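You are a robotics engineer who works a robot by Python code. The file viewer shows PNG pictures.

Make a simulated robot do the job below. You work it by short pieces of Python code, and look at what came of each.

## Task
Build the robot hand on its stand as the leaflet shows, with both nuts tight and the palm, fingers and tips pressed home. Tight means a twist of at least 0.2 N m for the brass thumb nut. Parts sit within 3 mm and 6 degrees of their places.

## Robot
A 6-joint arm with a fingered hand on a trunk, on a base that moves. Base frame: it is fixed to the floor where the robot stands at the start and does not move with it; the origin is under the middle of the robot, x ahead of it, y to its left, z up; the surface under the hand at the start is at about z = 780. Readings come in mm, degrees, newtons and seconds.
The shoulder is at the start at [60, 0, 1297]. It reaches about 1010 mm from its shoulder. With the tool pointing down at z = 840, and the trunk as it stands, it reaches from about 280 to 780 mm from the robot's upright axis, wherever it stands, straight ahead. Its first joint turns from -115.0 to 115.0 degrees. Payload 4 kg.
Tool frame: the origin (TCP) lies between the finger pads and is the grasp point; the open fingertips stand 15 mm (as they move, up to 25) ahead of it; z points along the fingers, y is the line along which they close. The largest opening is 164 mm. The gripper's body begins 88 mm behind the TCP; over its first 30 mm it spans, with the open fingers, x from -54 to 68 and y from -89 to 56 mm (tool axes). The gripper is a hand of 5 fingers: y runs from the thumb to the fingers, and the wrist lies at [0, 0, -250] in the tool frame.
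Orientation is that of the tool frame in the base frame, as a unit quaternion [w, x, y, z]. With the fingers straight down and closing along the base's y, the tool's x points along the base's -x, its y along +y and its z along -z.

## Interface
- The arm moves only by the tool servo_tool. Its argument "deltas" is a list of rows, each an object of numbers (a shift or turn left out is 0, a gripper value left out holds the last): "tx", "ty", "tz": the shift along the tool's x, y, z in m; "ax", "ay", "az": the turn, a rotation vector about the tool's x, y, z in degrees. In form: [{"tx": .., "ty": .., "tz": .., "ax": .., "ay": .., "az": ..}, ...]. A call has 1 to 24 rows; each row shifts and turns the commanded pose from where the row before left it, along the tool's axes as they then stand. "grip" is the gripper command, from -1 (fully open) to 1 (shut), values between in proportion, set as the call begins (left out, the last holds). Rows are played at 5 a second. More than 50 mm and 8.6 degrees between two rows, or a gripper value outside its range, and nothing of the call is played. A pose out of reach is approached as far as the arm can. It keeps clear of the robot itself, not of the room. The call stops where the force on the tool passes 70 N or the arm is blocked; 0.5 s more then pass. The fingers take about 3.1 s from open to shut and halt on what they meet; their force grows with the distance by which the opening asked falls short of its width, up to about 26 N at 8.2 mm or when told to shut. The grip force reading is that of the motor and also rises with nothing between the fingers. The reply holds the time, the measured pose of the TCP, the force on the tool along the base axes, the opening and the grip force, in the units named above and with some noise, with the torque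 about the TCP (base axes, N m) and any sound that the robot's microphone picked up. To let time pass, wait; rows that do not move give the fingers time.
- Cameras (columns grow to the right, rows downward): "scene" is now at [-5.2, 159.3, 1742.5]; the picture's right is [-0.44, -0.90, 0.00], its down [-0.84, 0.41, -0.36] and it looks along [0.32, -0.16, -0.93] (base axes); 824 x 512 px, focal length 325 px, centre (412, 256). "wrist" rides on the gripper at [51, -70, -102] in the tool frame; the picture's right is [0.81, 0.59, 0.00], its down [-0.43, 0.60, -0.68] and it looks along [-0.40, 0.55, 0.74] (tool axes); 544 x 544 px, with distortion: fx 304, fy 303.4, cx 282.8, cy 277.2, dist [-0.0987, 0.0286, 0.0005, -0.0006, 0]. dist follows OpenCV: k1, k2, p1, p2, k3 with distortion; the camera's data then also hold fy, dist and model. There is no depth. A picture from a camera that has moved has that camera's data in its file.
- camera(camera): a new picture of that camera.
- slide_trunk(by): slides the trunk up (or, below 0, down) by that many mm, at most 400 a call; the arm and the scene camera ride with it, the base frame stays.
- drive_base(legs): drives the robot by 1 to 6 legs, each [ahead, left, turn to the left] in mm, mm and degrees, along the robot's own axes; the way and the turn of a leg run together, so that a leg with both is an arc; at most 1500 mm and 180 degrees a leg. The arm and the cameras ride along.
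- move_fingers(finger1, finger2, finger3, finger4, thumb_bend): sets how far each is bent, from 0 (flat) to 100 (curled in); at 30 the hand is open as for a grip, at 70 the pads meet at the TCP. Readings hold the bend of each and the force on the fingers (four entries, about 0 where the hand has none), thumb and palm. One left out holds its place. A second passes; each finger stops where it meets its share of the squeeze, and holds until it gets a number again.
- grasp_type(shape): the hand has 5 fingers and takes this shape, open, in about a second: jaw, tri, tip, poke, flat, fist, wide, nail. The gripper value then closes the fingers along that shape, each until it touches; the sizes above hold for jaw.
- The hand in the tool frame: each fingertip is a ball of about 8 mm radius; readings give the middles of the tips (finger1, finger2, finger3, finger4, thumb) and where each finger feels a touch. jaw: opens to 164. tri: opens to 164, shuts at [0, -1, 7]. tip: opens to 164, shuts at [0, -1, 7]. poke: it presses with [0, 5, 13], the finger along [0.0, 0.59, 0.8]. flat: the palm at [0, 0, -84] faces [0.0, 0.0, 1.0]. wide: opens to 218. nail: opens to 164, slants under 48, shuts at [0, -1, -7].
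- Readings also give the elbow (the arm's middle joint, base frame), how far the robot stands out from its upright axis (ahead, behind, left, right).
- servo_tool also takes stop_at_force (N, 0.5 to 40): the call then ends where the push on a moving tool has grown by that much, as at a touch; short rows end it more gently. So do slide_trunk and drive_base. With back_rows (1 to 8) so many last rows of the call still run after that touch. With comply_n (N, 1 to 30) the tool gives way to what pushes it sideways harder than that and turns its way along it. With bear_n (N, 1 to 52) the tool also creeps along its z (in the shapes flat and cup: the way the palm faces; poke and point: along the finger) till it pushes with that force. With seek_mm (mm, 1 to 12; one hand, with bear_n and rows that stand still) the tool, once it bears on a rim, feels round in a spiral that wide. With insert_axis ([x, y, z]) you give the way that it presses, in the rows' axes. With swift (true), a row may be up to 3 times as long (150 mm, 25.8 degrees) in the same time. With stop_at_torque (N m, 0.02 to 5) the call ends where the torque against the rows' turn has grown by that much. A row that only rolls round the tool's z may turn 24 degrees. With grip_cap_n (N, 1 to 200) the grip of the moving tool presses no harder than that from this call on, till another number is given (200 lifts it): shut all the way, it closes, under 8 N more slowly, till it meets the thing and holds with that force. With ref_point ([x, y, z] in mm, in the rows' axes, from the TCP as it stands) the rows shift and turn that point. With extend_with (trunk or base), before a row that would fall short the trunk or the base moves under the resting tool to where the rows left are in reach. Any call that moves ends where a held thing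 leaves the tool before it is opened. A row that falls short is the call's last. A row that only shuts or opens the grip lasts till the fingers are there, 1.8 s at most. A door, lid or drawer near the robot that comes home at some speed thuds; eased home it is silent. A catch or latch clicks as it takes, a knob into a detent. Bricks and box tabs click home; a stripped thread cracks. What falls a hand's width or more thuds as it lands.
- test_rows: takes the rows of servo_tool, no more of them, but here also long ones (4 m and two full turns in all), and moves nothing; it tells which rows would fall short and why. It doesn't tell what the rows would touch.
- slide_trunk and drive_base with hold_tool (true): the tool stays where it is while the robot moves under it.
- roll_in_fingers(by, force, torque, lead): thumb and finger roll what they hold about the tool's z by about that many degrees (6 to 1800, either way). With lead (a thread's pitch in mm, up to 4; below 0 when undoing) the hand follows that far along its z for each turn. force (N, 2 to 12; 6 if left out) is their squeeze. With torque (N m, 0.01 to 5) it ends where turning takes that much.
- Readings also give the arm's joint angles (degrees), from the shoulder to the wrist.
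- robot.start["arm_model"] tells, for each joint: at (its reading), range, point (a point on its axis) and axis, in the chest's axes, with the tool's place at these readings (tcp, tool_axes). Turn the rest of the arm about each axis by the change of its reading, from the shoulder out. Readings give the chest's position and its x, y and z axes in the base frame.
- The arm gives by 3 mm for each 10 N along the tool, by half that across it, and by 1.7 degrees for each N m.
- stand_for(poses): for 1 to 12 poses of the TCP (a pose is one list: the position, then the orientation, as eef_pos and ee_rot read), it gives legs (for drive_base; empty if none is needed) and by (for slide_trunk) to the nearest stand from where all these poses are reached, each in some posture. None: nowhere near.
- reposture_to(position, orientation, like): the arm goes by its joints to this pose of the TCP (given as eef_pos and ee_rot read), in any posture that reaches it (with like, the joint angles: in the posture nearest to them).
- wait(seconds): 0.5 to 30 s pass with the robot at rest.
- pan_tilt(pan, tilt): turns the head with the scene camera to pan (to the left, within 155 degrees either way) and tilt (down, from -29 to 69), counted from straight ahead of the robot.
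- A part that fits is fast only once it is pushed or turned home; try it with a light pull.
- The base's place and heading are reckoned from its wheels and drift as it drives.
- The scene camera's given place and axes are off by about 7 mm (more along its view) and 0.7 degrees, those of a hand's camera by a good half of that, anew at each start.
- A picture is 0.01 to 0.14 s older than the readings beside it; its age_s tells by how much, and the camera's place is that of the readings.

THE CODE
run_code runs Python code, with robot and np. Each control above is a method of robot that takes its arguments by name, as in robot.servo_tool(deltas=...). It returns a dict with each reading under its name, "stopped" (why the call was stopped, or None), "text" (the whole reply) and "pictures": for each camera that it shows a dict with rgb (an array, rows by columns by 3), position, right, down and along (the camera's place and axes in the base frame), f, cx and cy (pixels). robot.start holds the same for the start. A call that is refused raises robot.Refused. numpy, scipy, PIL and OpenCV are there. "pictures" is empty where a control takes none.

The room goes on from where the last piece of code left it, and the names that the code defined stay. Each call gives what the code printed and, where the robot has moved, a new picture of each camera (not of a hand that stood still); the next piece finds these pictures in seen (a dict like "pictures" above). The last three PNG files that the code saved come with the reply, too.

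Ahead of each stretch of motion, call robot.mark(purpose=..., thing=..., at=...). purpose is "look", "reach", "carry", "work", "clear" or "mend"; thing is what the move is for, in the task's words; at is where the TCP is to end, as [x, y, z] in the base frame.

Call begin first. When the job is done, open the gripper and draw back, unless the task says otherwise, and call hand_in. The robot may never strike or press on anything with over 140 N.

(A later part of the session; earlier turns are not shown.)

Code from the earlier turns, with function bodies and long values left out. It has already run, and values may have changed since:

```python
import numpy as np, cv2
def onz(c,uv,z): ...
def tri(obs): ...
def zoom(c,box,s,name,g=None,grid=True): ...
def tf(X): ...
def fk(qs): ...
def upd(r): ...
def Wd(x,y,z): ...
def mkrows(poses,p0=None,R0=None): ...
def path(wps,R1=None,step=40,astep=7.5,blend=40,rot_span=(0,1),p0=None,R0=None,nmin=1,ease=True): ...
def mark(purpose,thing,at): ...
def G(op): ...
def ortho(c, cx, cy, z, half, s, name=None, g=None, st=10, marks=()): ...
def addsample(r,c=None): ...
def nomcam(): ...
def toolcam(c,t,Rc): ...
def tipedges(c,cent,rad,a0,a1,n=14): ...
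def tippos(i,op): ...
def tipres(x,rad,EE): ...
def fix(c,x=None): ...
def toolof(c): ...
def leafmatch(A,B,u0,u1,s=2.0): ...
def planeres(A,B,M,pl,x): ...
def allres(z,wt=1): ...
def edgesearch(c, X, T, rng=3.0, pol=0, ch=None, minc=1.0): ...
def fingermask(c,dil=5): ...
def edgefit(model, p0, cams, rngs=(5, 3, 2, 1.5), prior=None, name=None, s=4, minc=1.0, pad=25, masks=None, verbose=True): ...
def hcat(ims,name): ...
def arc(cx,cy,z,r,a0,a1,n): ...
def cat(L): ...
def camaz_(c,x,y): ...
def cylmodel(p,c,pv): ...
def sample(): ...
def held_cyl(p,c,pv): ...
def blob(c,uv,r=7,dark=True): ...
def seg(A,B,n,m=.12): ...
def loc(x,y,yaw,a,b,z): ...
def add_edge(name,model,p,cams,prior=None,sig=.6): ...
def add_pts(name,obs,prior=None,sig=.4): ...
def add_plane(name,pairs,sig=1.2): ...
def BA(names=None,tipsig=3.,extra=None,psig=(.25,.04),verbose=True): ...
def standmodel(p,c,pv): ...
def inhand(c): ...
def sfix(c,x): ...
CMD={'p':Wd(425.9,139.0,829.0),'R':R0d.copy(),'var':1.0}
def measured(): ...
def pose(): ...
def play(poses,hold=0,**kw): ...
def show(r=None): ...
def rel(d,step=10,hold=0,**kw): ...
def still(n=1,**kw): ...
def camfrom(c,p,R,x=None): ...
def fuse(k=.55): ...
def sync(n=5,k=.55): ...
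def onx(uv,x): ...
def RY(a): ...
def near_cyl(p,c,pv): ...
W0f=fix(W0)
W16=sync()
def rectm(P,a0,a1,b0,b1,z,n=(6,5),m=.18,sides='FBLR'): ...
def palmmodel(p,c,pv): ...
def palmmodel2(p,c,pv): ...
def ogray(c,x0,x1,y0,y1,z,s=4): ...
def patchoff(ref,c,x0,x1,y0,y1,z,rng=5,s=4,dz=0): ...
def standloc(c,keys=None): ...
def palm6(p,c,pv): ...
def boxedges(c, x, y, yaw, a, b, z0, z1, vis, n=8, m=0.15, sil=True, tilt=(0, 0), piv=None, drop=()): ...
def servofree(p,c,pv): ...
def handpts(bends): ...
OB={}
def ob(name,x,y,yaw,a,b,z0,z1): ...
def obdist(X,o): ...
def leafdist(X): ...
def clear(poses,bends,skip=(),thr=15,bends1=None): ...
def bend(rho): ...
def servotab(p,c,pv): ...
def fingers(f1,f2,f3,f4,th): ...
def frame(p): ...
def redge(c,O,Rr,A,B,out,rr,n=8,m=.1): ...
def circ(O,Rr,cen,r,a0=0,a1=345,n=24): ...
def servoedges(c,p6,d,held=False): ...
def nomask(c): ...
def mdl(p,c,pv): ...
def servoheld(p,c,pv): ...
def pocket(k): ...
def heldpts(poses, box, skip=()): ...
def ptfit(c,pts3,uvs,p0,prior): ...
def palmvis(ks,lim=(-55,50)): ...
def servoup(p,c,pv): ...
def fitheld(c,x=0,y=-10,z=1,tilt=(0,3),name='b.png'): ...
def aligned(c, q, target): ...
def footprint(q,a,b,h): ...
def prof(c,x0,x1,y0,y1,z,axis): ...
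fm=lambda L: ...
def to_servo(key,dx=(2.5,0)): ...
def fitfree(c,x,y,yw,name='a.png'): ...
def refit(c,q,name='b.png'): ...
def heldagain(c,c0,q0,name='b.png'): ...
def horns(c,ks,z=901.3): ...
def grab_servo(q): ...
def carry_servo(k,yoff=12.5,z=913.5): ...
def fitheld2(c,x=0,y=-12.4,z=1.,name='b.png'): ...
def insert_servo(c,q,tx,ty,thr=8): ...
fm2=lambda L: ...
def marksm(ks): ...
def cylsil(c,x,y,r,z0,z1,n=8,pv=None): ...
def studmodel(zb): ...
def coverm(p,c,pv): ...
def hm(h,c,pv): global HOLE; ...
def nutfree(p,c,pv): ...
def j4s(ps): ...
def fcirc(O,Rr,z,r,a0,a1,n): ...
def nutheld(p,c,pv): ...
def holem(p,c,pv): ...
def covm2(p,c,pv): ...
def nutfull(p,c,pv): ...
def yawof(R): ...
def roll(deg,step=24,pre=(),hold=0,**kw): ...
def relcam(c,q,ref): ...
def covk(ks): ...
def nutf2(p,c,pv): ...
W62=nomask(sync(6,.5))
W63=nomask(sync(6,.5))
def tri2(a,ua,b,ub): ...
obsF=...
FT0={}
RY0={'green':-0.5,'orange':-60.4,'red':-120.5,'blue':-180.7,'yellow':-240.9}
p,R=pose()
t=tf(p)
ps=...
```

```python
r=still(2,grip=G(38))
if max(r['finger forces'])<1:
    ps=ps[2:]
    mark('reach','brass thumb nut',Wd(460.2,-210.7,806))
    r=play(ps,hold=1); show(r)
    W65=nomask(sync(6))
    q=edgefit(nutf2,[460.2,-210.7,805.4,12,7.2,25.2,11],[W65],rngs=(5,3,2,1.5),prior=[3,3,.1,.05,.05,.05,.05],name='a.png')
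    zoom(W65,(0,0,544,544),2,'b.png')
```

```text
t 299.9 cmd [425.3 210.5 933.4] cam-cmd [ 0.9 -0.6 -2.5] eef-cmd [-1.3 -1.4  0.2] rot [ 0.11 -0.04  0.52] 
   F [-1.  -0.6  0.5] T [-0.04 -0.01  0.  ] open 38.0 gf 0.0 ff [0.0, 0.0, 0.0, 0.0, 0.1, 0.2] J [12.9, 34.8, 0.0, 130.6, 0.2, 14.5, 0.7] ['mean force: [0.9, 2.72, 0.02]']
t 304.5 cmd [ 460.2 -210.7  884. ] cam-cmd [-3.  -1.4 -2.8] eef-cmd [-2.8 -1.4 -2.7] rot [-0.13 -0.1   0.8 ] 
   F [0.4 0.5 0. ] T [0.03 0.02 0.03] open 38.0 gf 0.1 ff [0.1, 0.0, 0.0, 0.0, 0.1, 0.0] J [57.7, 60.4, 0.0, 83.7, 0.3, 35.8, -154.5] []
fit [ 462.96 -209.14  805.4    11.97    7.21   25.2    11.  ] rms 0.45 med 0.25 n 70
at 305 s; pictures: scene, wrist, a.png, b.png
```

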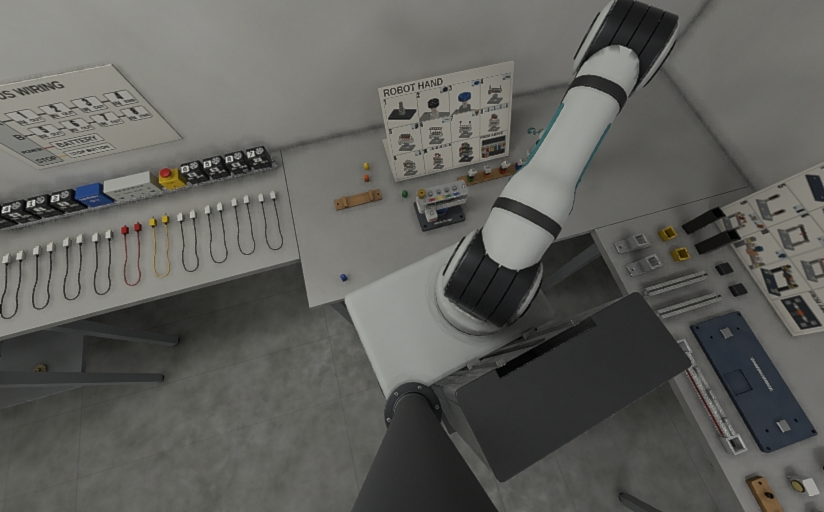

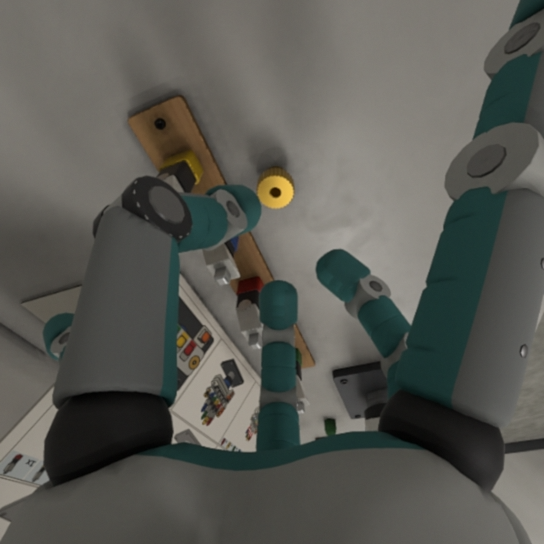

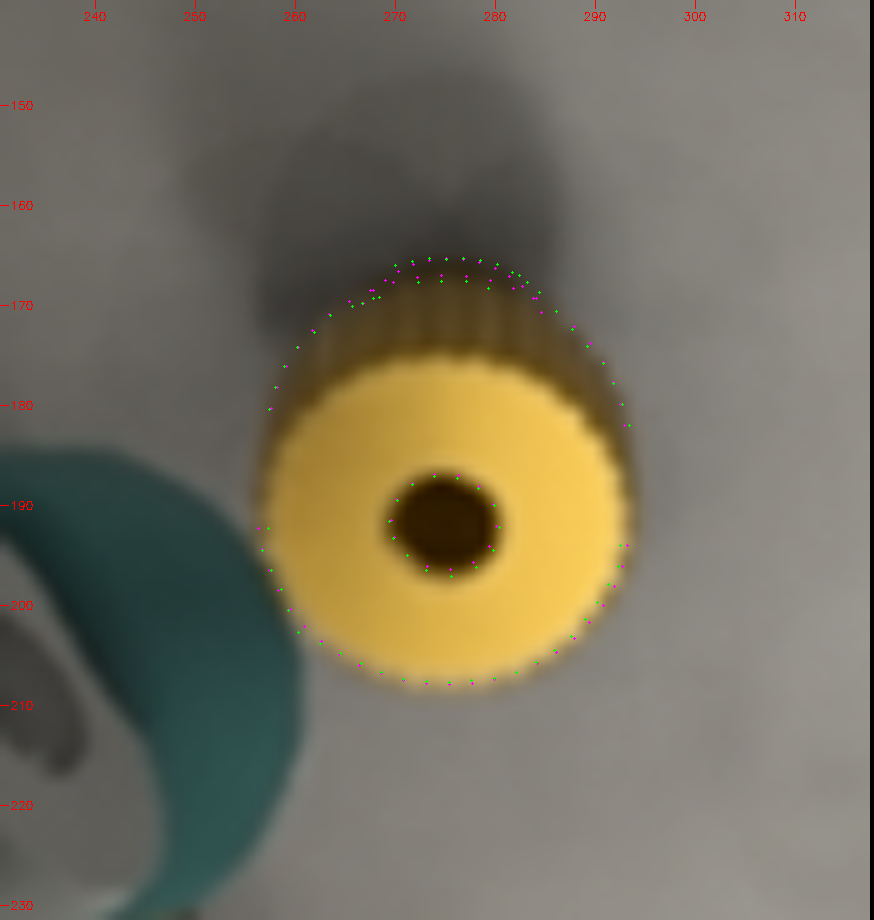

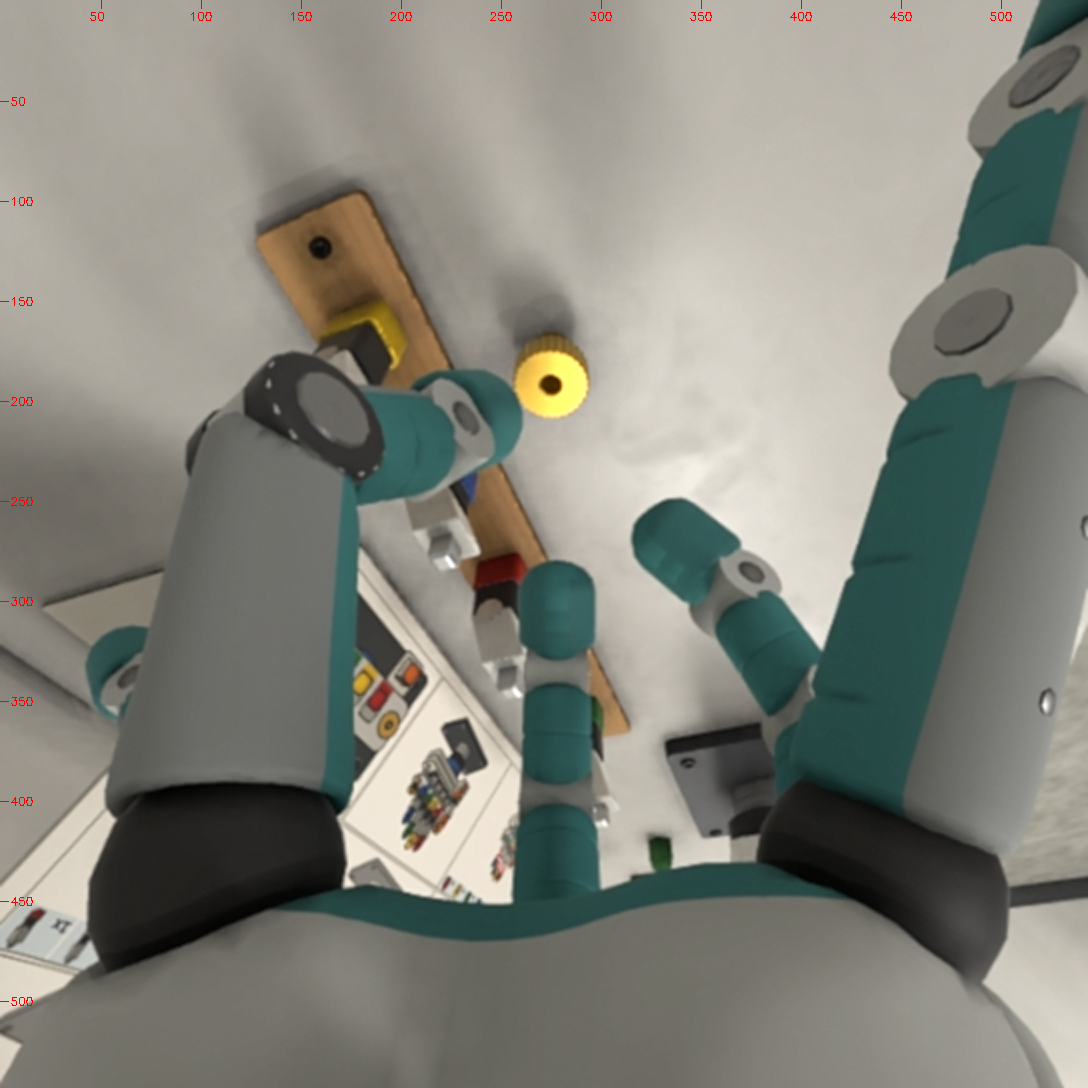

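```python
W65=nomask(sync(6,.8))
q=edgefit(nutf2,[461,-210.7,805.4,12,7.2,25.2,11],[W65],rngs=(5,3,2,1.5),prior=[3,3,.1,.05,.05,.05,.05])
print(tf(pose()[0]),yawof(pose()[1]), tf(onz(W65,(159.7,123.5),786)))
ps=path([Wd(q[0],q[1],860),Wd(q[0],q[1],806.6)],RY(108),step=25,blend=10,rot_span=(0,.4))
print(clear(ps,[0,60,60,0,60],skip=('nut2',),thr=20))
r=play(ps,hold=1,stop_at_force=None) if False else play(ps,hold=1); show(r)
W66=nomask(sync(6))
q2=edgefit(nutf2,[q[0],q[1],805.4,12,7.2,25.2,11],[W66],rngs=(5,3,2,1.5),prior=[3,3,.5,.05,.05,.05,.05],name='a.png')
print(tf(pose()[0]))
```

```text
fit [ 461.76 -210.02  805.4    11.91    7.2    25.2    11.  ] rms 0.46 med 0.29 n 71
[ 457.57925429 -211.96492066  881.47580351] 107.27650555906979 [ 517.57266388 -268.3877551   786.        ]
{'f_yellow': (12.1, 'f5.1', [462.0, -210.0, 807.0]), 'f_blue': (12.7, 'f3.1', [462.0, -210.0, 812.0]), 'f_red': (15.1, 'f3.0', [462.0, -210.0, 807.0])}
t 305.9 cmd [ 461.8 -210.   806.6] cam-cmd [-1.5  0.5 -1.3] eef-cmd [-1.  -0.3 -1.6] rot [-0.24 -0.   -0.27] 
   F [-0.1  0.8  0.2] T [-0.02  0.03  0.  ] open 38.0 gf 0.1 ff [0.0, 0.1, 0.1, 0.1, 0.0, 0.0] J [57.3, 70.7, 0.0, 76.8, 0.2, 32.7, -155.1] []
fit [ 461.99 -210.15  803.52   11.96    7.2    25.2    11.  ] rms 0.43 med 0.2 n 73
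[ 461.07361603 -209.98443931  805.79950027]
at 306 s; pictures: scene, wrist, a.png
```

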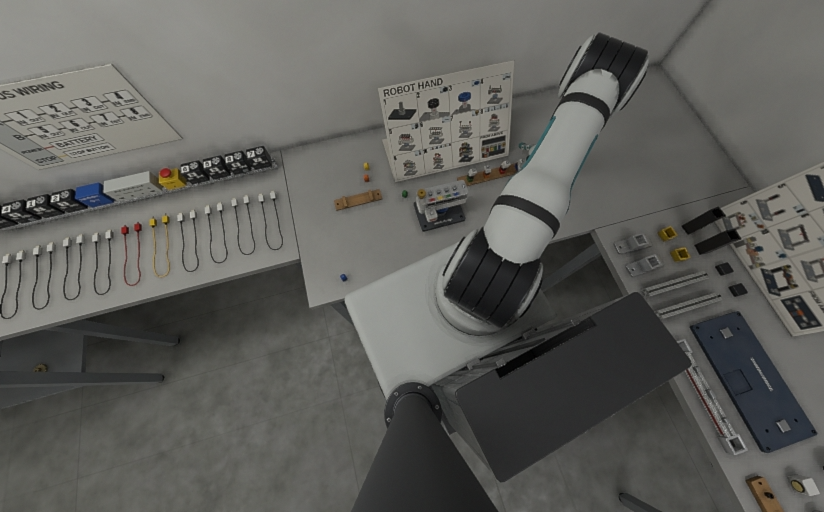

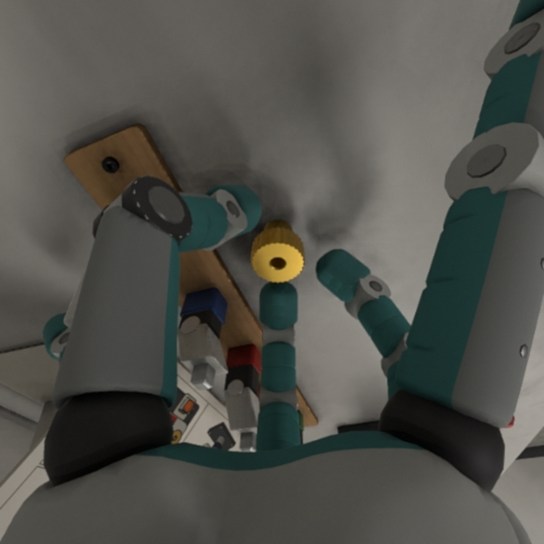

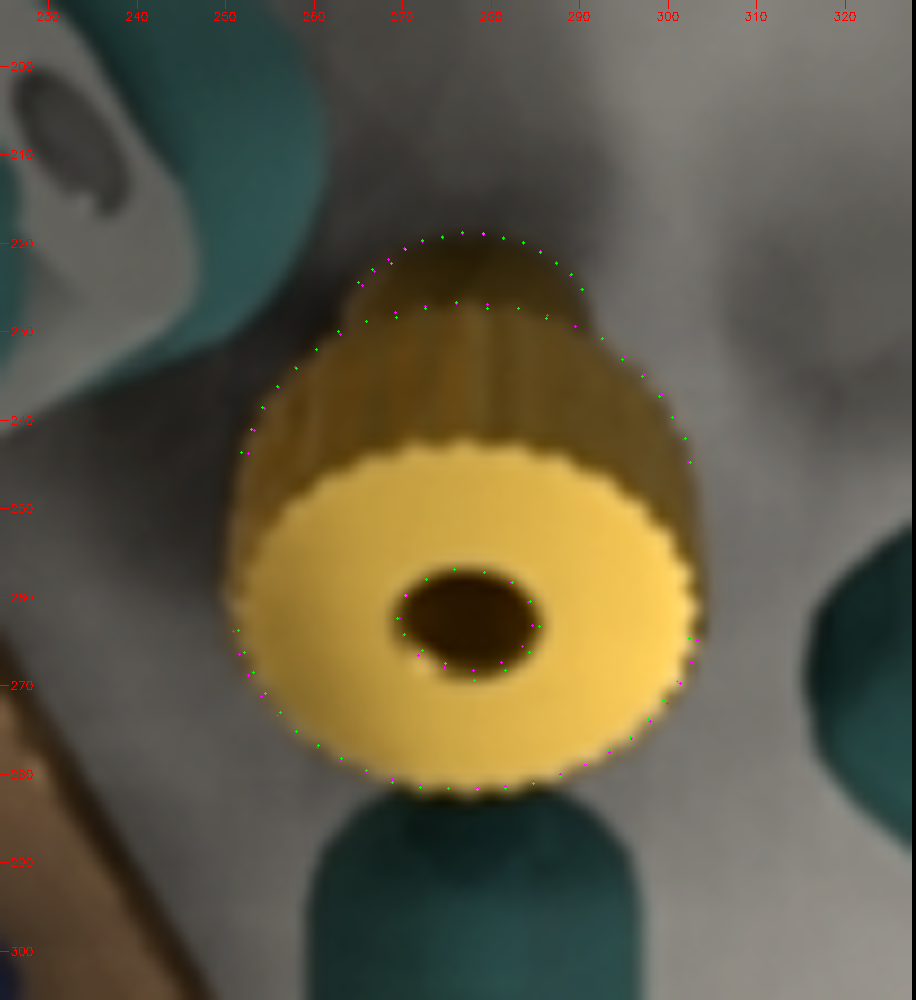

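```python
r=still(3,grip=G(14),grip_cap_n=10); print(r['bend'],r['fingertips'])
OB.pop('nut2',None)
t=tf(pose()[0])
ps=path([Wd(t[0],t[1],895),Wd(440,-60,962),Wd(425.5,74.3,958)],RY(140),step=40,blend=40,rot_span=(.3,.95))
print(len(ps),clear(ps,[10,65,65,10,65],thr=20),heldpts(ps,((0,0,14),(12,12,13))))
if min(r['finger forces'][1],r['finger forces'][2],r['finger forces'][4])>3:
    mark('carry','brass thumb nut',Wd(425.5,74.3,939))
    r=play(ps,hold=2); show(r); print(r['bend'],r['fingertips'])
    W67=nomask(sync(6)); print(tf(pose()[0]))
    zoom(W67,(200,150,370,320),6,'c.png')
```

```text
t 307.6 cmd [ 461.1 -210.   805.8] cam-cmd [-1.1 -0.  -0.3] eef-cmd [-0.5 -0.8 -0.7] rot [-0.03 -0.01 -0.12] 
   F [-1.1 -0.2  0.3] T [0.01 0.   0.  ] open 21.7 gf 7.2 ff [0.1, 3.4, 4.2, 0.0, 6.3, 0.0] J [57.3, 70.6, 0.0, 76.8, 0.2, 32.7, -155.2] ['mean force: [-0.11, 0.02, 0.3]']
[17.0, 65.0, 65.0, 20.0, 64.0] [[98.7, -31.5, 0.0], [11.7, 14.3, 6.3], [-10.4, 15.5, 5.5], [-96.8, -31.1, 0.5], [-0.1, -18.1, 6.1]]
12 {'f_blue': (14.4, 'f3.1', [461.0, -210.0, 819.0]), 'f_yellow': (11.7, 'f5.1', [461.0, -210.0, 819.0])} {'postR': (13.0, [426.0, 74.0, 958.0]), 'peg0': (14.9, [426.0, 74.0, 958.0])}
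t 311.2 cmd [425.5  74.3 958. ] cam-cmd [0.1 0.6 2.1] eef-cmd [-0.8 -1.1  1.8] rot [ 0.06 -0.01 -0.11] 
   F [ 0.6 -0.1 -0.7] T [ 0.01  0.01 -0.01] open 22.2 gf 9.8 ff [0.0, 4.6, 5.5, 0.0, 8.4, 0.1] J [32.5, 32.4, 0.0, 126.7, 0.0, 20.7, -162.0] ['mean force: [-0.03, 0.22, -0.28]']
[17.0, 66.0, 65.0, 27.0, 64.0] [[100.3, -32.3, 0.0], [9.7, 14.6, 6.4], [-11.5, 13.9, 6.1], [-89.5, -28.6, 5.0], [-0.1, -18.1, 6.1]]
[425.29772435  74.166384   959.06177602]
at 311 s; pictures: scene, wrist, c.png
```

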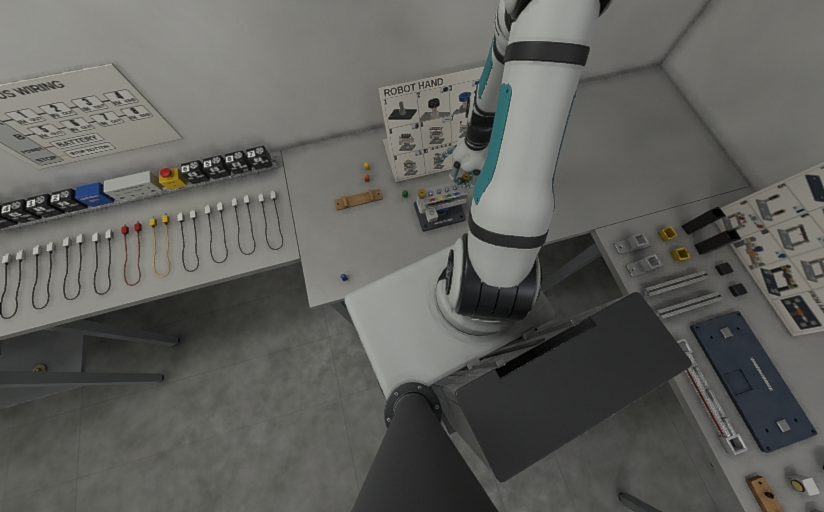

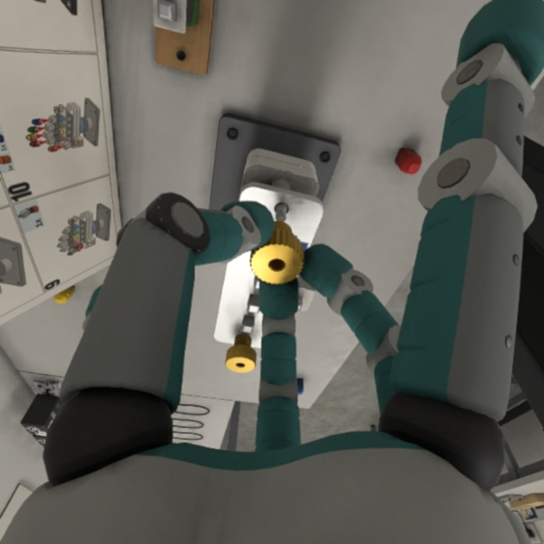

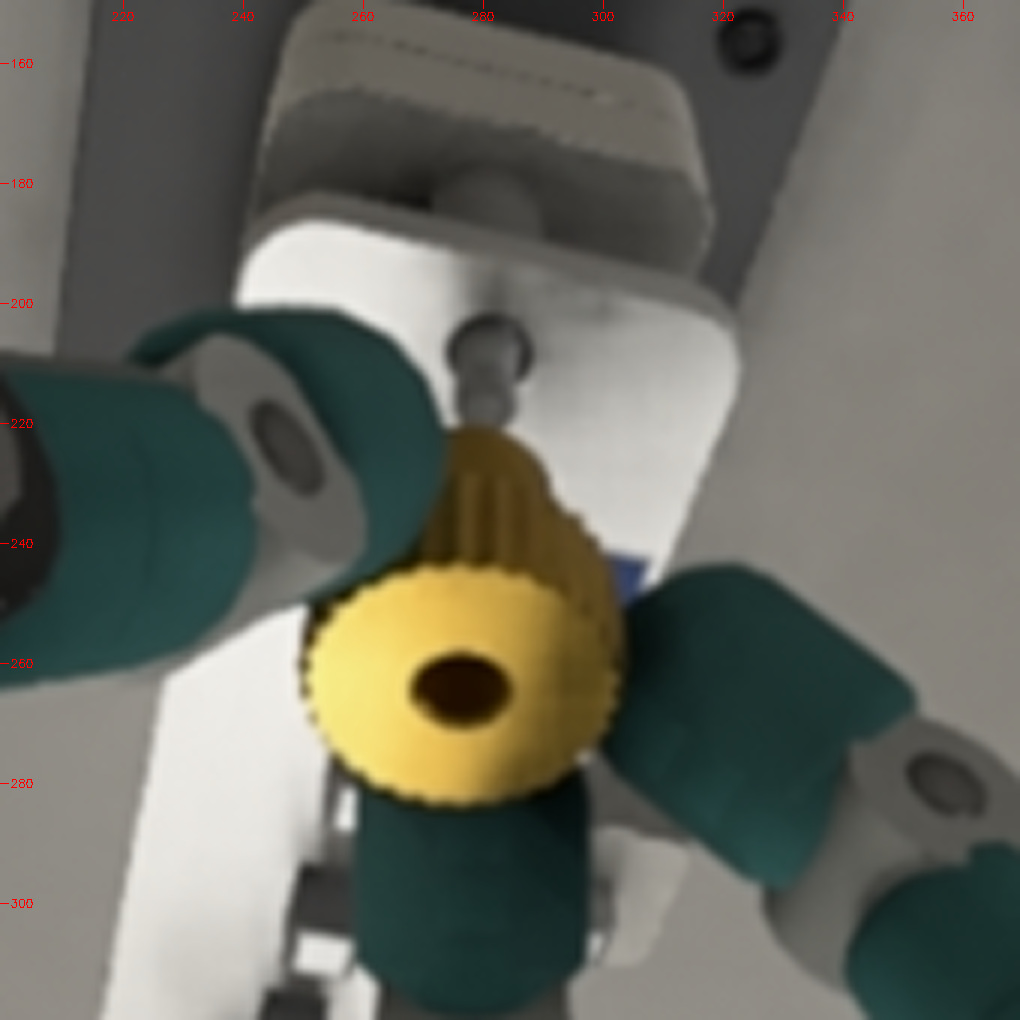

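```python
c=W67
def nuth2(p,c,pv):
    O,Rr=frame([p[0],p[1],p[2],0,p[3],p[4]]); az=camaz_(c,pv[0],pv[1])
    return cat([fcirc(O,Rr,-25.2,7.2,az-65,az+3,10),fcirc(O,Rr,-11,12,az-85,az-35,8),fcirc(O,Rr,0,12,az-180,az+180,40),fcirc(O,Rr,0,3.6,az-180,az+170,14)])
t=tf(pose()[0])
qn=edgefit(nuth2,np.r_[t+[.7,0,-2],0,0],[c],rngs=(4,3,2,1.5),prior=[5,5,.7,3,3],name='a.png')
def holem(p,c,pv):
    az=camaz_(c,pv[0],pv[1])
    return cat([arc(p[0],p[1],906.8,p[2],az-125,az+125,24)]+cylsil(c,p[3],p[4],3,915,918.5,6,pv[:2]))
qh=edgefit(holem,[425.3,74.1,4.3,425.3,74.1],[c],rngs=(3,2,1.5,1.2),name='b.png',prior=[3,3,1,1,1],pad=10)
O,Rr=frame([qn[0],qn[1],qn[2],0,qn[3],qn[4]]); print('foot',tf(O-25.2*Rr[:,2]))
q1=edgefit(nutf2,[425.5,205.6,932,12,7.2,25.2,11],[c],rngs=(4,3,2,1.5),prior=[3,3,.1,.05,.05,.05,.05],name='c.png')
```

```text
fit [ 4.2633e+02  7.5820e+01  9.5690e+02 -1.4400e+00  2.1000e-01] rms 0.33 med 0.2 n 68
fit [424.31  75.22   4.31 424.94  74.27] rms 0.27 med 0.14 n 36
foot [426.23356489  75.18361205 931.70392762]
fit [425.14 206.61 932.    12.     7.2   25.2   11.  ] rms 0.36 med 0.17 n 66
at 311 s; pictures: a.png, b.png, c.png
```

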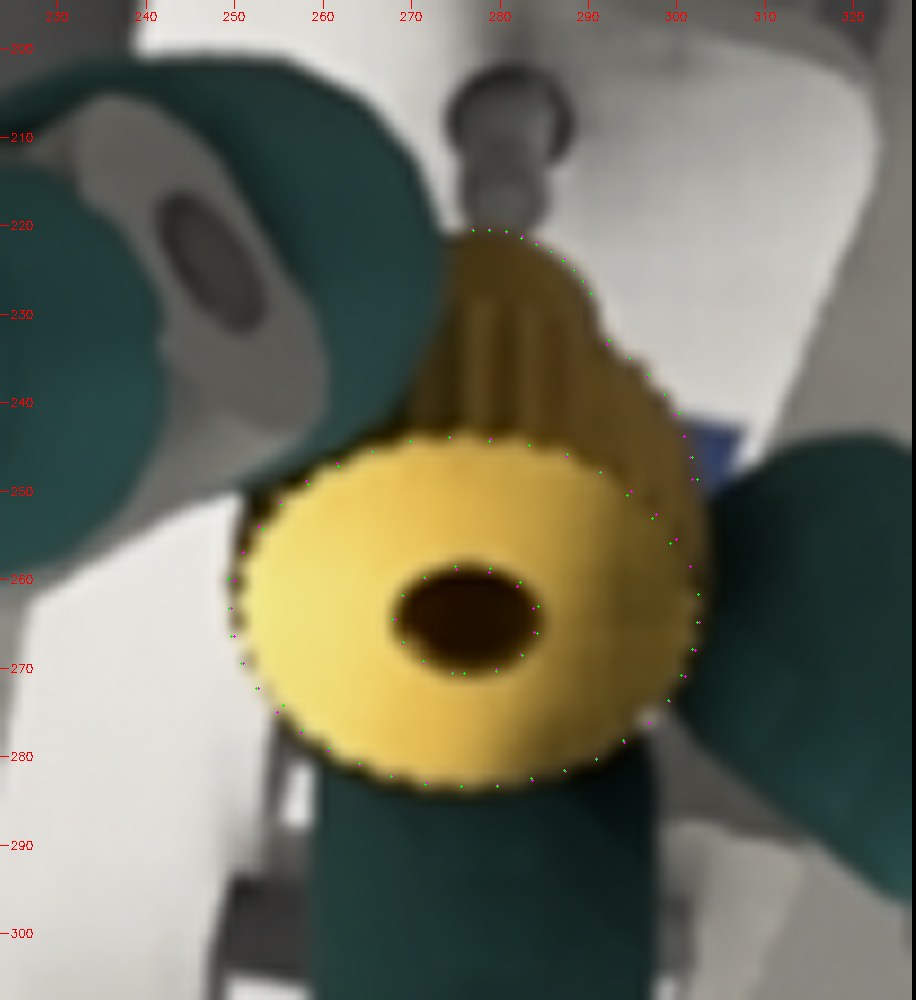

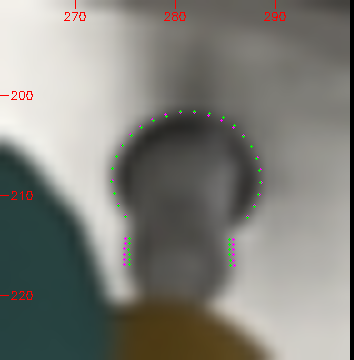

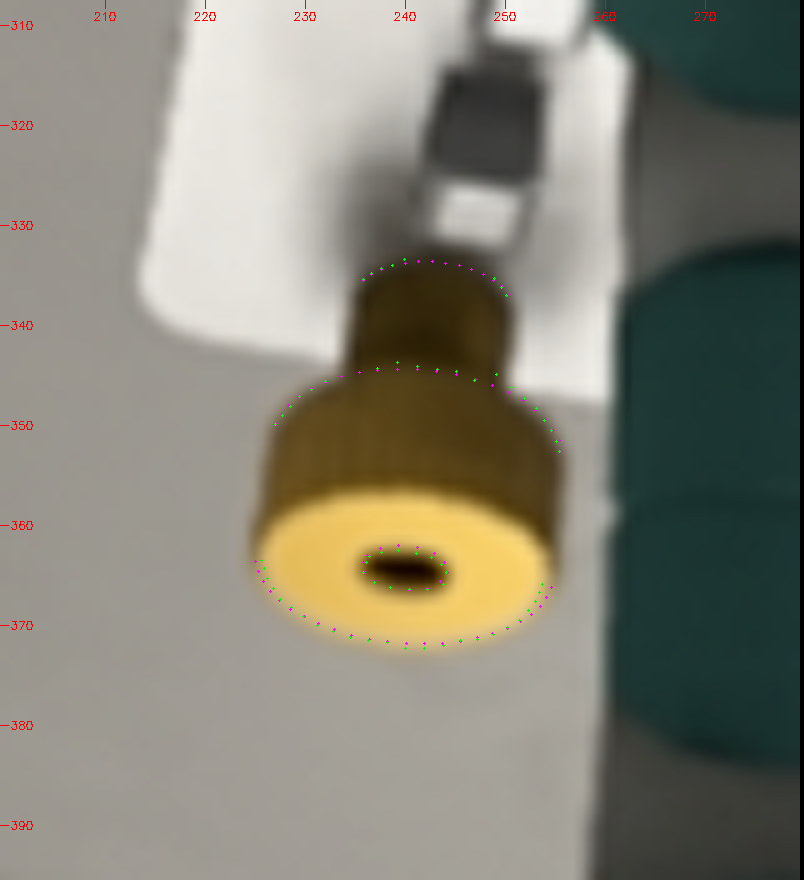

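```python
p,R=pose(); t=tf(p)+[-1.5,-0.25,0]
mark('carry','brass thumb nut',Wd(t[0],t[1],939.5))
ps=[(Wd(t[0],t[1],z),R) for z in (954,949,946,944,942.5,941,940,939,938,937,936)]
r=play(ps,stop_at_force=4); show(r); print(r['bend'],r['fingertips'])
W68=nomask(sync(5,0))
qn=edgefit(nuth2,np.r_[tf(pose()[0])+[1,1.5,-2.1],0,0],[W68],rngs=(4,3,2,1.5),prior=[5,5,.7,3,3],name='b.png')
```

```text
t 314.0 cmd [423.8  73.9 938.8] cam-cmd [-0.   0.3 -0.2] eef-cmd [ 0.1 -1.   0.2] rot [ 0.07  0.01 -0.08] 
   F [ 1.5 -0.6  0.6] T [ 0.03 -0.03  0.02] open 22.0 gf 9.7 ff [0.0, 4.6, 5.6, 0.0, 10.3, 0.0] J [32.6, 35.7, 0.0, 126.2, 0.0, 18.0, -162.2] ["stopped in row 11: the force on the tool changed by as much as was asked; the commanded pose now lies on the row's line, as far along as the tool got"]
[17.0, 66.0, 65.0, 27.0, 64.0] [[100.3, -32.3, 0.0], [9.7, 14.6, 6.4], [-11.4, 15.2, 5.8], [-89.5, -28.6, 5.0], [-0.1, -18.1, 6.1]]
fit [ 4.2486e+02  7.5890e+01  9.3662e+02 -1.4400e+00  2.9000e-01] rms 0.37 med 0.23 n 70
at 314 s; pictures: scene, wrist, b.png
```

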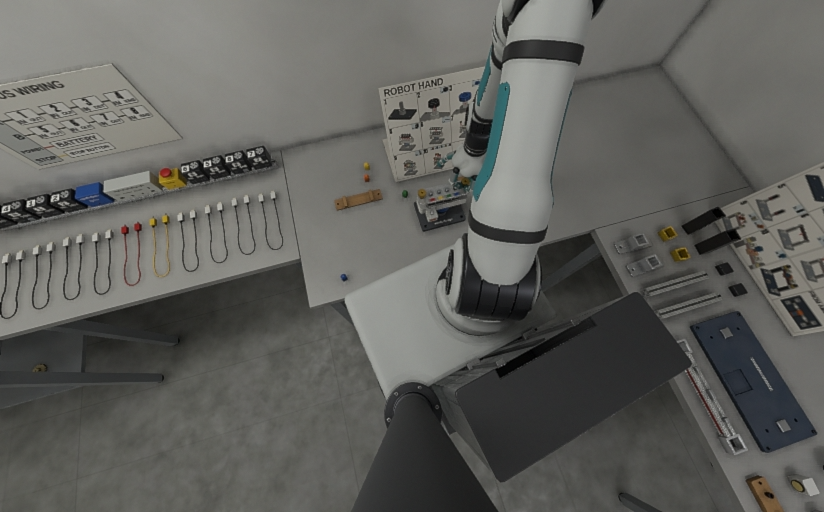

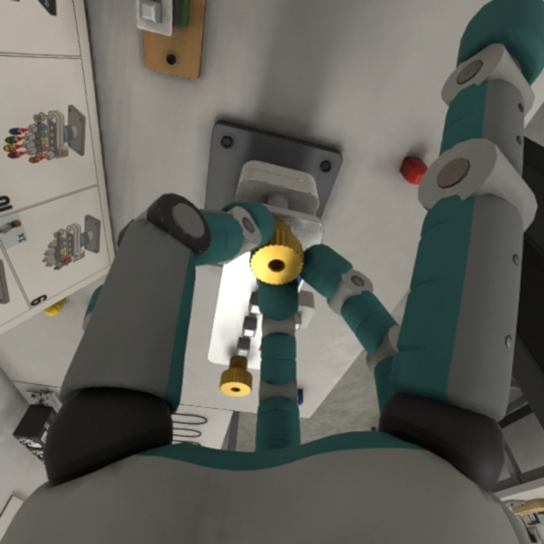

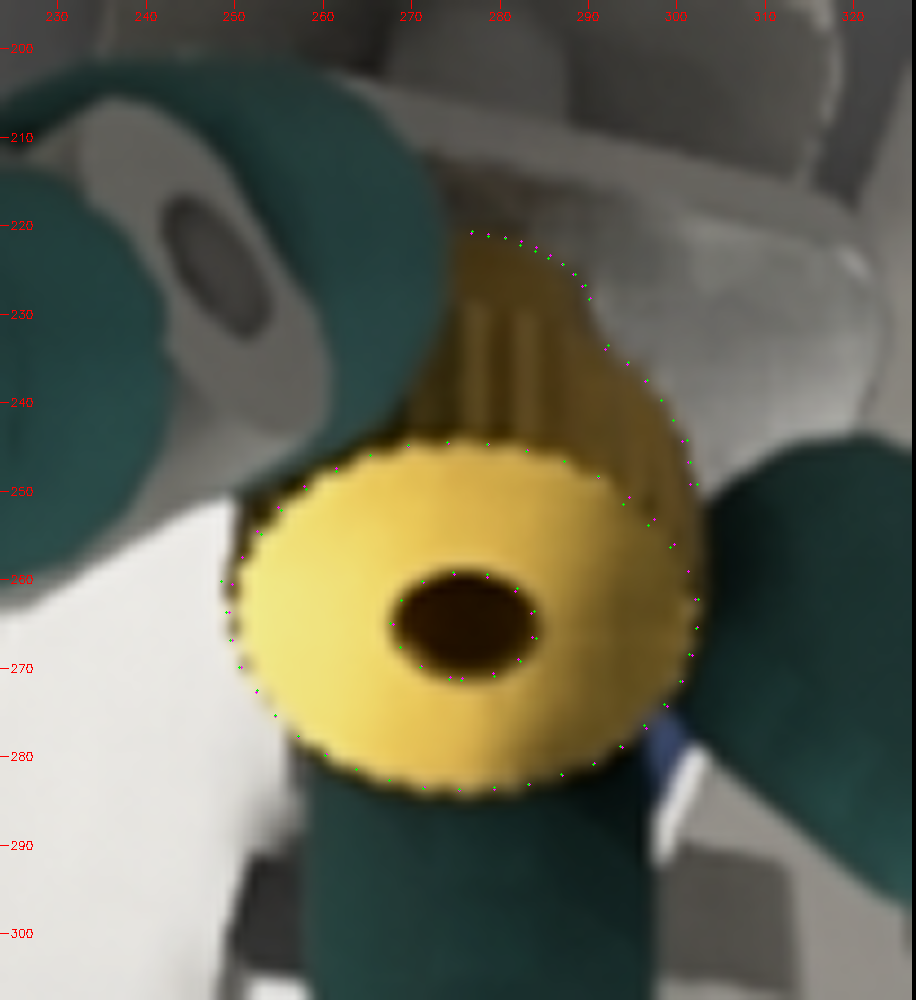

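```python
mark('work','brass thumb nut',Wd(424.7,75,934.5))
NX,NY=424.6,75.0
y0=yawof(pose()[1])
r=roll(312,pre=[(Wd(NX,NY,938.1),RY(y0-6))],hold=1,stop_at_torque=0.12); print(r['bend'],r['fingertips'],r['touch'])
W69=nomask(sync(5,.4)); print(tf(pose()[0]),yawof(pose()[1]))
qn=edgefit(nuth2,[425,75,935.6,0,0],[W69],rngs=(4,3,2,1.5),prior=[5,5,.7,3,3],name='b.png')
```

```text
t 317.2 cmd [424.6  75.  938.1] cam-cmd [ 0.5 -0.3 -0.8] eef-cmd [-0.1 -1.2 -0.5] rot [-0.18 -0.03  0.23] 
   F [ 3.5 -1.2 -0.7] T [-0.01 -0.    0.01] open 21.9 gf 9.9 ff [0.0, 3.9, 5.2, 0.0, 10.2, 0.0] J [32.5, 35.9, 0.0, 125.8, -0.3, 18.3, 156.4] []
[17.0, 66.0, 65.0, 27.0, 64.0] [[100.3, -32.3, 0.0], [10.4, 14.0, 6.0], [-10.0, 14.8, 5.6], [-89.5, -28.6, 5.0], [-0.1, -18.1, 6.1]] [None, [6.9, 9.3, 6.6], [-7.2, 9.8, 6.3], None, [-1.3, -13.1, 5.9]]
[424.67057192  74.70678618 937.84727598] -178.03184209409022
fit [ 4.2376e+02  7.6510e+01  9.3521e+02 -1.5100e+00 -9.1000e-01] rms 0.4 med 0.22 n 69
at 317 s; pictures: scene, wrist, b.png
```

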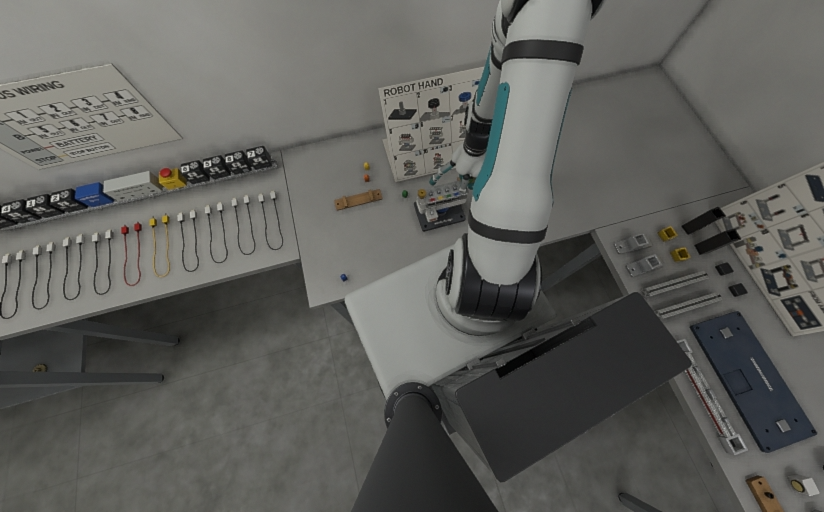

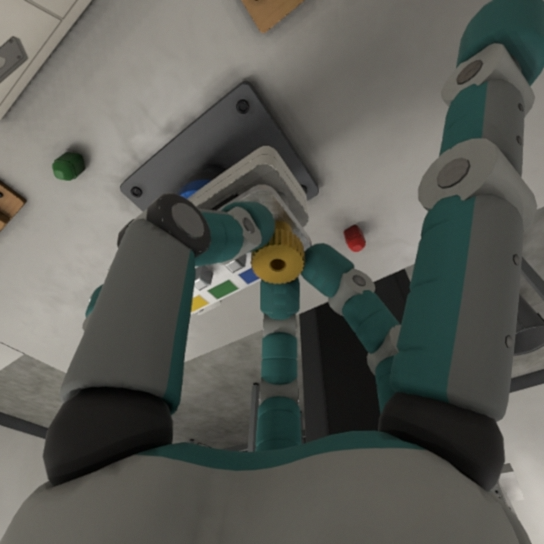

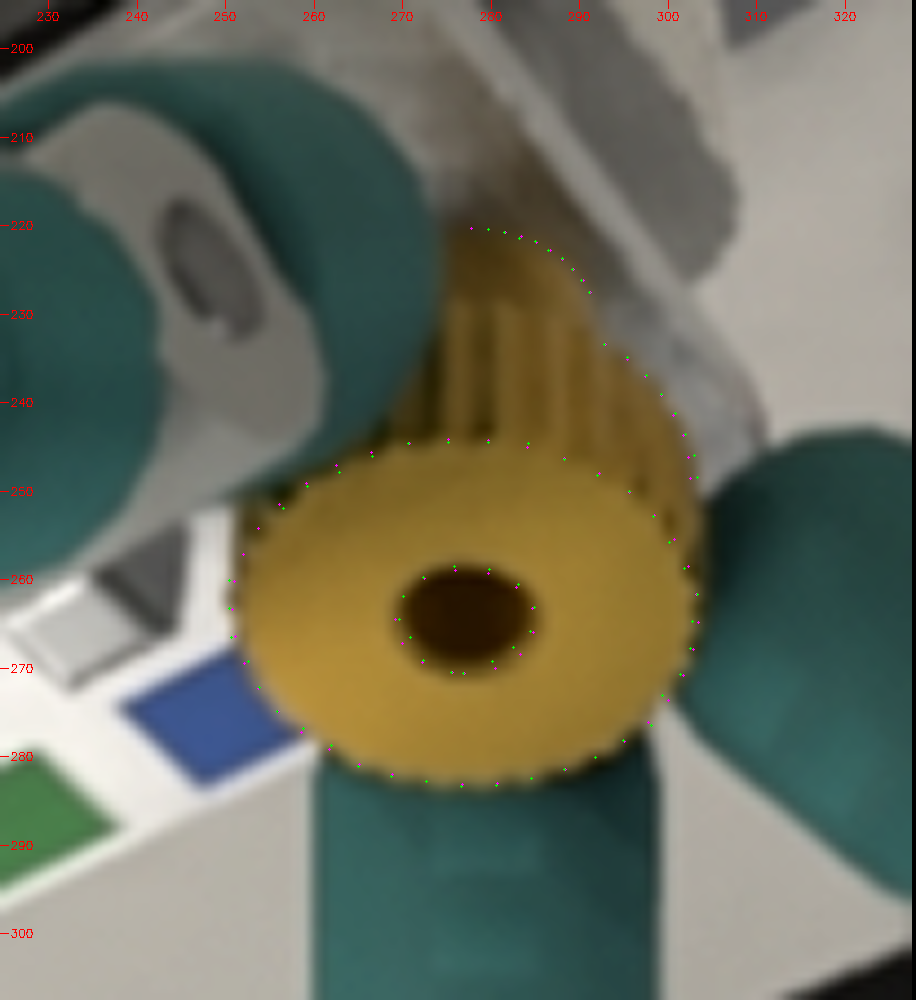

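```python
def stroke(zg,yaw0=140,cap=18,deg=312):
    p,R=pose(); y=yawof(R); back=(yaw0-y)%360
    up=(Wd(NX,NY,max(937.6,zg+.5)),RY(y+6)); n=int(np.ceil((back-12)/24))
    rows=[dict(tx=0.)]+mkrows([up])+[dict(az=-(back-12)/n)]*n+[dict(tz=tf(up[0])[2]/1000-zg/1000,az=-6.)]
    r=upd(robot.servo_tool(deltas=rows,grip=G(33))); CMD['p'],CMD['R']=Wd(NX,NY,zg),RY(yaw0); show(r)
    if r['stopped'] or max(r['finger forces'])>1.5: return r
    r=still(2,grip=1,grip_cap_n=cap)
    r=roll(deg,hold=1,stop_at_torque=0.12); print(r['fingertips'],r['touch']); return r
for zg in (936.8,935.6):
    r=stroke(zg,cap=14)
    if r['stopped']: break
W70=nomask(sync(5,.4)); print(tf(pose()[0]),yawof(pose()[1]))
qn=edgefit(nuth2,[425,75,933.5,0,0],[W70],rngs=(4,3,2,1.5),prior=[.5,.5,3,.3,.3],name='b.png')
```

```text
t 321.9 cmd [424.6  75.  936.8] cam-cmd [-0.5  1.3 -1.5] eef-cmd [-1.5  0.3 -1.2] rot [ 0.01  0.05 -0.33] 
   F [-0.3 -0.7  0.7] T [ 0.01 -0.01  0.02] open 32.9 gf 0.3 ff [0.1, 0.0, 0.0, 0.0, 0.1, 0.0] J [32.4, 36.0, 0.0, 126.1, -0.1, 17.8, -162.1] []
t 323.6 cmd [424.6  75.  936.8] cam-cmd [-0.2  1.3 -0.7] eef-cmd [-1.2 -0.1 -1.2] rot [ 0.   -0.04 -0.07] 
   F [0.7 1.1 0. ] T [-0.01 -0.02  0.02] open 21.3 gf 13.6 ff [0.1, 7.3, 8.0, 0.1, 12.5, 0.0] J [32.5, 36.0, 0.0, 126.1, 0.1, 17.8, -162.1] ['mean force: [0.52, 0.11, 0.21]']
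t 327.4 cmd [424.6  75.  936.8] cam-cmd [-0.5  0.  -1.5] eef-cmd [-1.   0.1 -2.2] rot [-0.17  0.17 -0.01] 
   F [-0.9 -3.5  0. ] T [-0.03  0.    0.  ] open 21.0 gf 13.8 ff [0.1, 9.0, 6.6, 0.0, 12.0, 0.0] J [32.2, 36.1, 0.0, 125.9, -0.9, 17.9, 151.2] []
[[89.5, -28.8, 4.7], [10.2, 13.9, 6.6], [-10.3, 14.2, 5.9], [-90.5, -29.4, 5.5], [1.0, -18.4, 6.6]] [None, [6.5, 9.0, 6.0], [-5.7, 9.5, 5.9], None, [1.1, -13.1, 6.4]]
t 332.5 cmd [424.6  75.  935.6] cam-cmd [-0.6  0.8 -1.8] eef-cmd [-1.   0.3 -0.7] rot [-0.02  0.19  0.08] 
   F [ 0.2 -0.9 -0.1] T [-0.01  0.02  0.  ] open 33.4 gf 0.0 ff [0.0, 0.1, 0.1, 0.1, 0.0, 0.0] J [32.3, 36.2, 0.0, 125.9, -0.2, 17.8, -161.6] []
t 334.0 cmd [424.6  75.  935.6] cam-cmd [-1.   0.7 -2.2] eef-cmd [-1.4  0.3 -1. ] rot [-0.04  0.2   0.1 ] 
   F [-0.8  0.1 -0.1] T [-0.03  0.03 -0.01] open 22.4 gf 9.7 ff [0.0, 7.7, 5.8, 0.0, 10.0, 0.1] J [32.3, 36.3, 0.0, 125.9, -0.3, 17.8, -161.6] ['mean force: [-0.14, 0.12, 0.25]']
t 337.2 cmd [424.6  75.  935.6] cam-cmd [ 0.6 -0.5 -0.8] eef-cmd [-0.6 -1.4 -1.1] rot [ 0.04 -0.19  0.12] 
   F [-1.9 -3.  -1. ] T [-0.05  0.01  0.04] open 21.2 gf 13.9 ff [0.0, 8.9, 6.8, 0.1, 11.0, 0.0] J [32.6, 36.3, 0.0, 125.9, 0.2, 17.8, 149.9] []
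[[95.6, -31.6, 2.3], [10.2, 13.3, 7.2], [-9.2, 14.1, 5.9], [-90.0, -29.0, 4.7], [0.0, -19.3, 6.0]] [None, [7.0, 9.8, 7.5], [-6.4, 9.9, 5.2], None, [-2.1, -14.3, 6.7]]
[424.5996999   74.6126038  935.22190701] -172.04937938564112
fit [ 4.2498e+02  7.5690e+01  9.3383e+02 -8.8000e-01 -6.1000e-01] rms 0.53 med 0.32 n 69
at 337 s; pictures: scene, wrist, b.png
```

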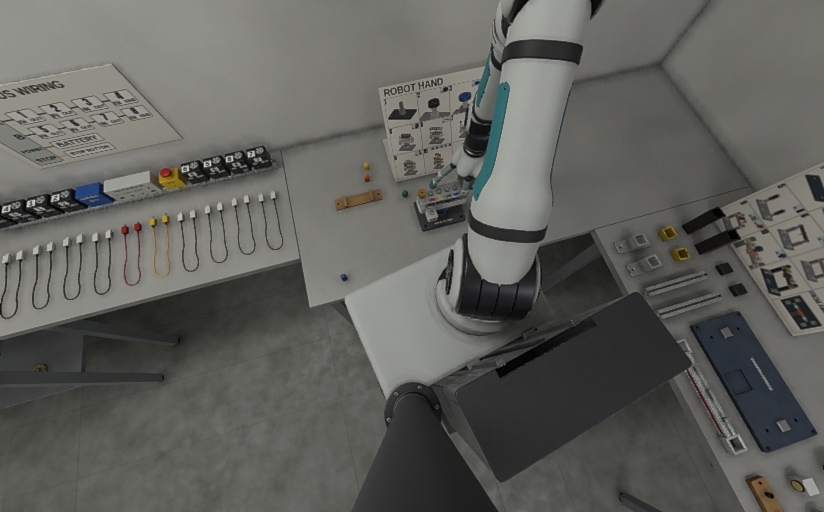

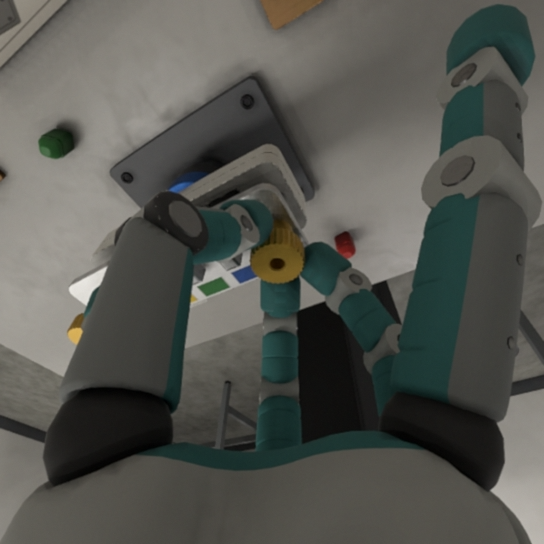

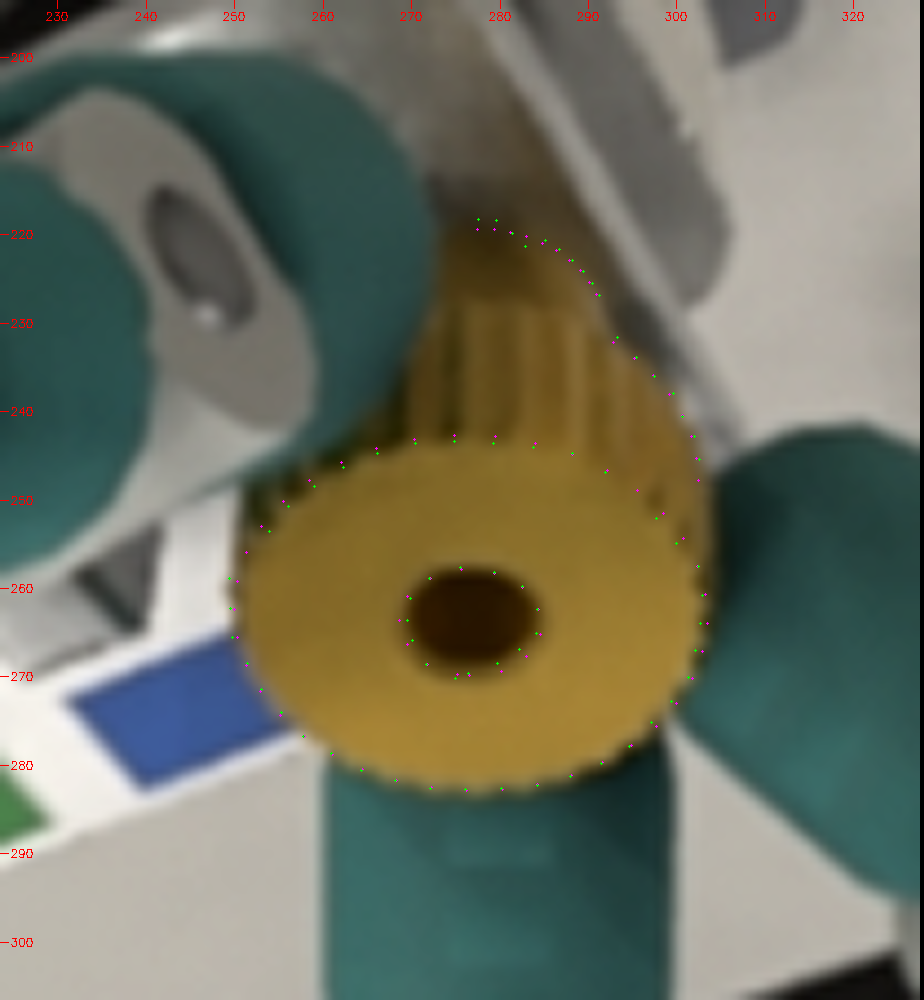

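```python
NX,NY=424.9,75.0
r=stroke(934.8,cap=26)
W71=nomask(sync(5,.4)); print(tf(pose()[0]),yawof(pose()[1]))
```

```text
t 341.6 cmd [424.9  75.  934.8] cam-cmd [-0.3  2.3  0.6] eef-cmd [-0.  -0.1  0.1] rot [-0.02  0.22 -0.25] 
   F [ 0.2 -0.3  0.4] T [-0.01 -0.01  0.02] open 32.9 gf 0.2 ff [0.0, 0.1, 0.4, 0.1, 0.0, 0.1] J [32.2, 36.2, 0.0, 125.9, -0.6, 17.8, -161.3] []
t 343.3 cmd [424.9  75.  934.8] cam-cmd [-0.7  1.7 -0.7] eef-cmd [-0.5 -0.9  0.1] rot [0.17 0.17 0.07] 
   F [-0.4 -0.6  1. ] T [-0.    0.01 -0.02] open 21.7 gf 18.7 ff [0.0, 10.0, 9.4, 0.0, 16.2, 0.0] J [32.2, 36.3, 0.0, 125.9, -0.7, 17.7, -161.0] ['mean force: [-0.03, -0.26, 0.3]']
t 346.6 cmd [424.9  75.  934.8] cam-cmd [-2.4  1.2 -0.6] eef-cmd [-1.1 -0.6 -1.6] rot [0.19 0.19 0.2 ] 
   F [ 0.2 -2.5  0.5] T [-0.03 -0.02  0.05] open 21.0 gf 26.9 ff [0.0, 15.8, 13.2, 0.0, 23.6, 0.0] J [32.4, 36.3, 0.0, 126.1, -0.4, 17.2, 150.8] []
[[89.2, -28.8, 4.8], [10.5, 13.1, 6.2], [-9.6, 13.7, 6.3], [-95.8, -32.1, 2.0], [-0.6, -17.6, 6.2]] [None, [6.7, 8.6, 5.7], [-6.0, 9.4, 5.8], None, [0.0, -12.8, 5.4]]
[424.20964679  75.11411355 934.36391061] -172.0787904825259
at 347 s; pictures: scene, wrist
```

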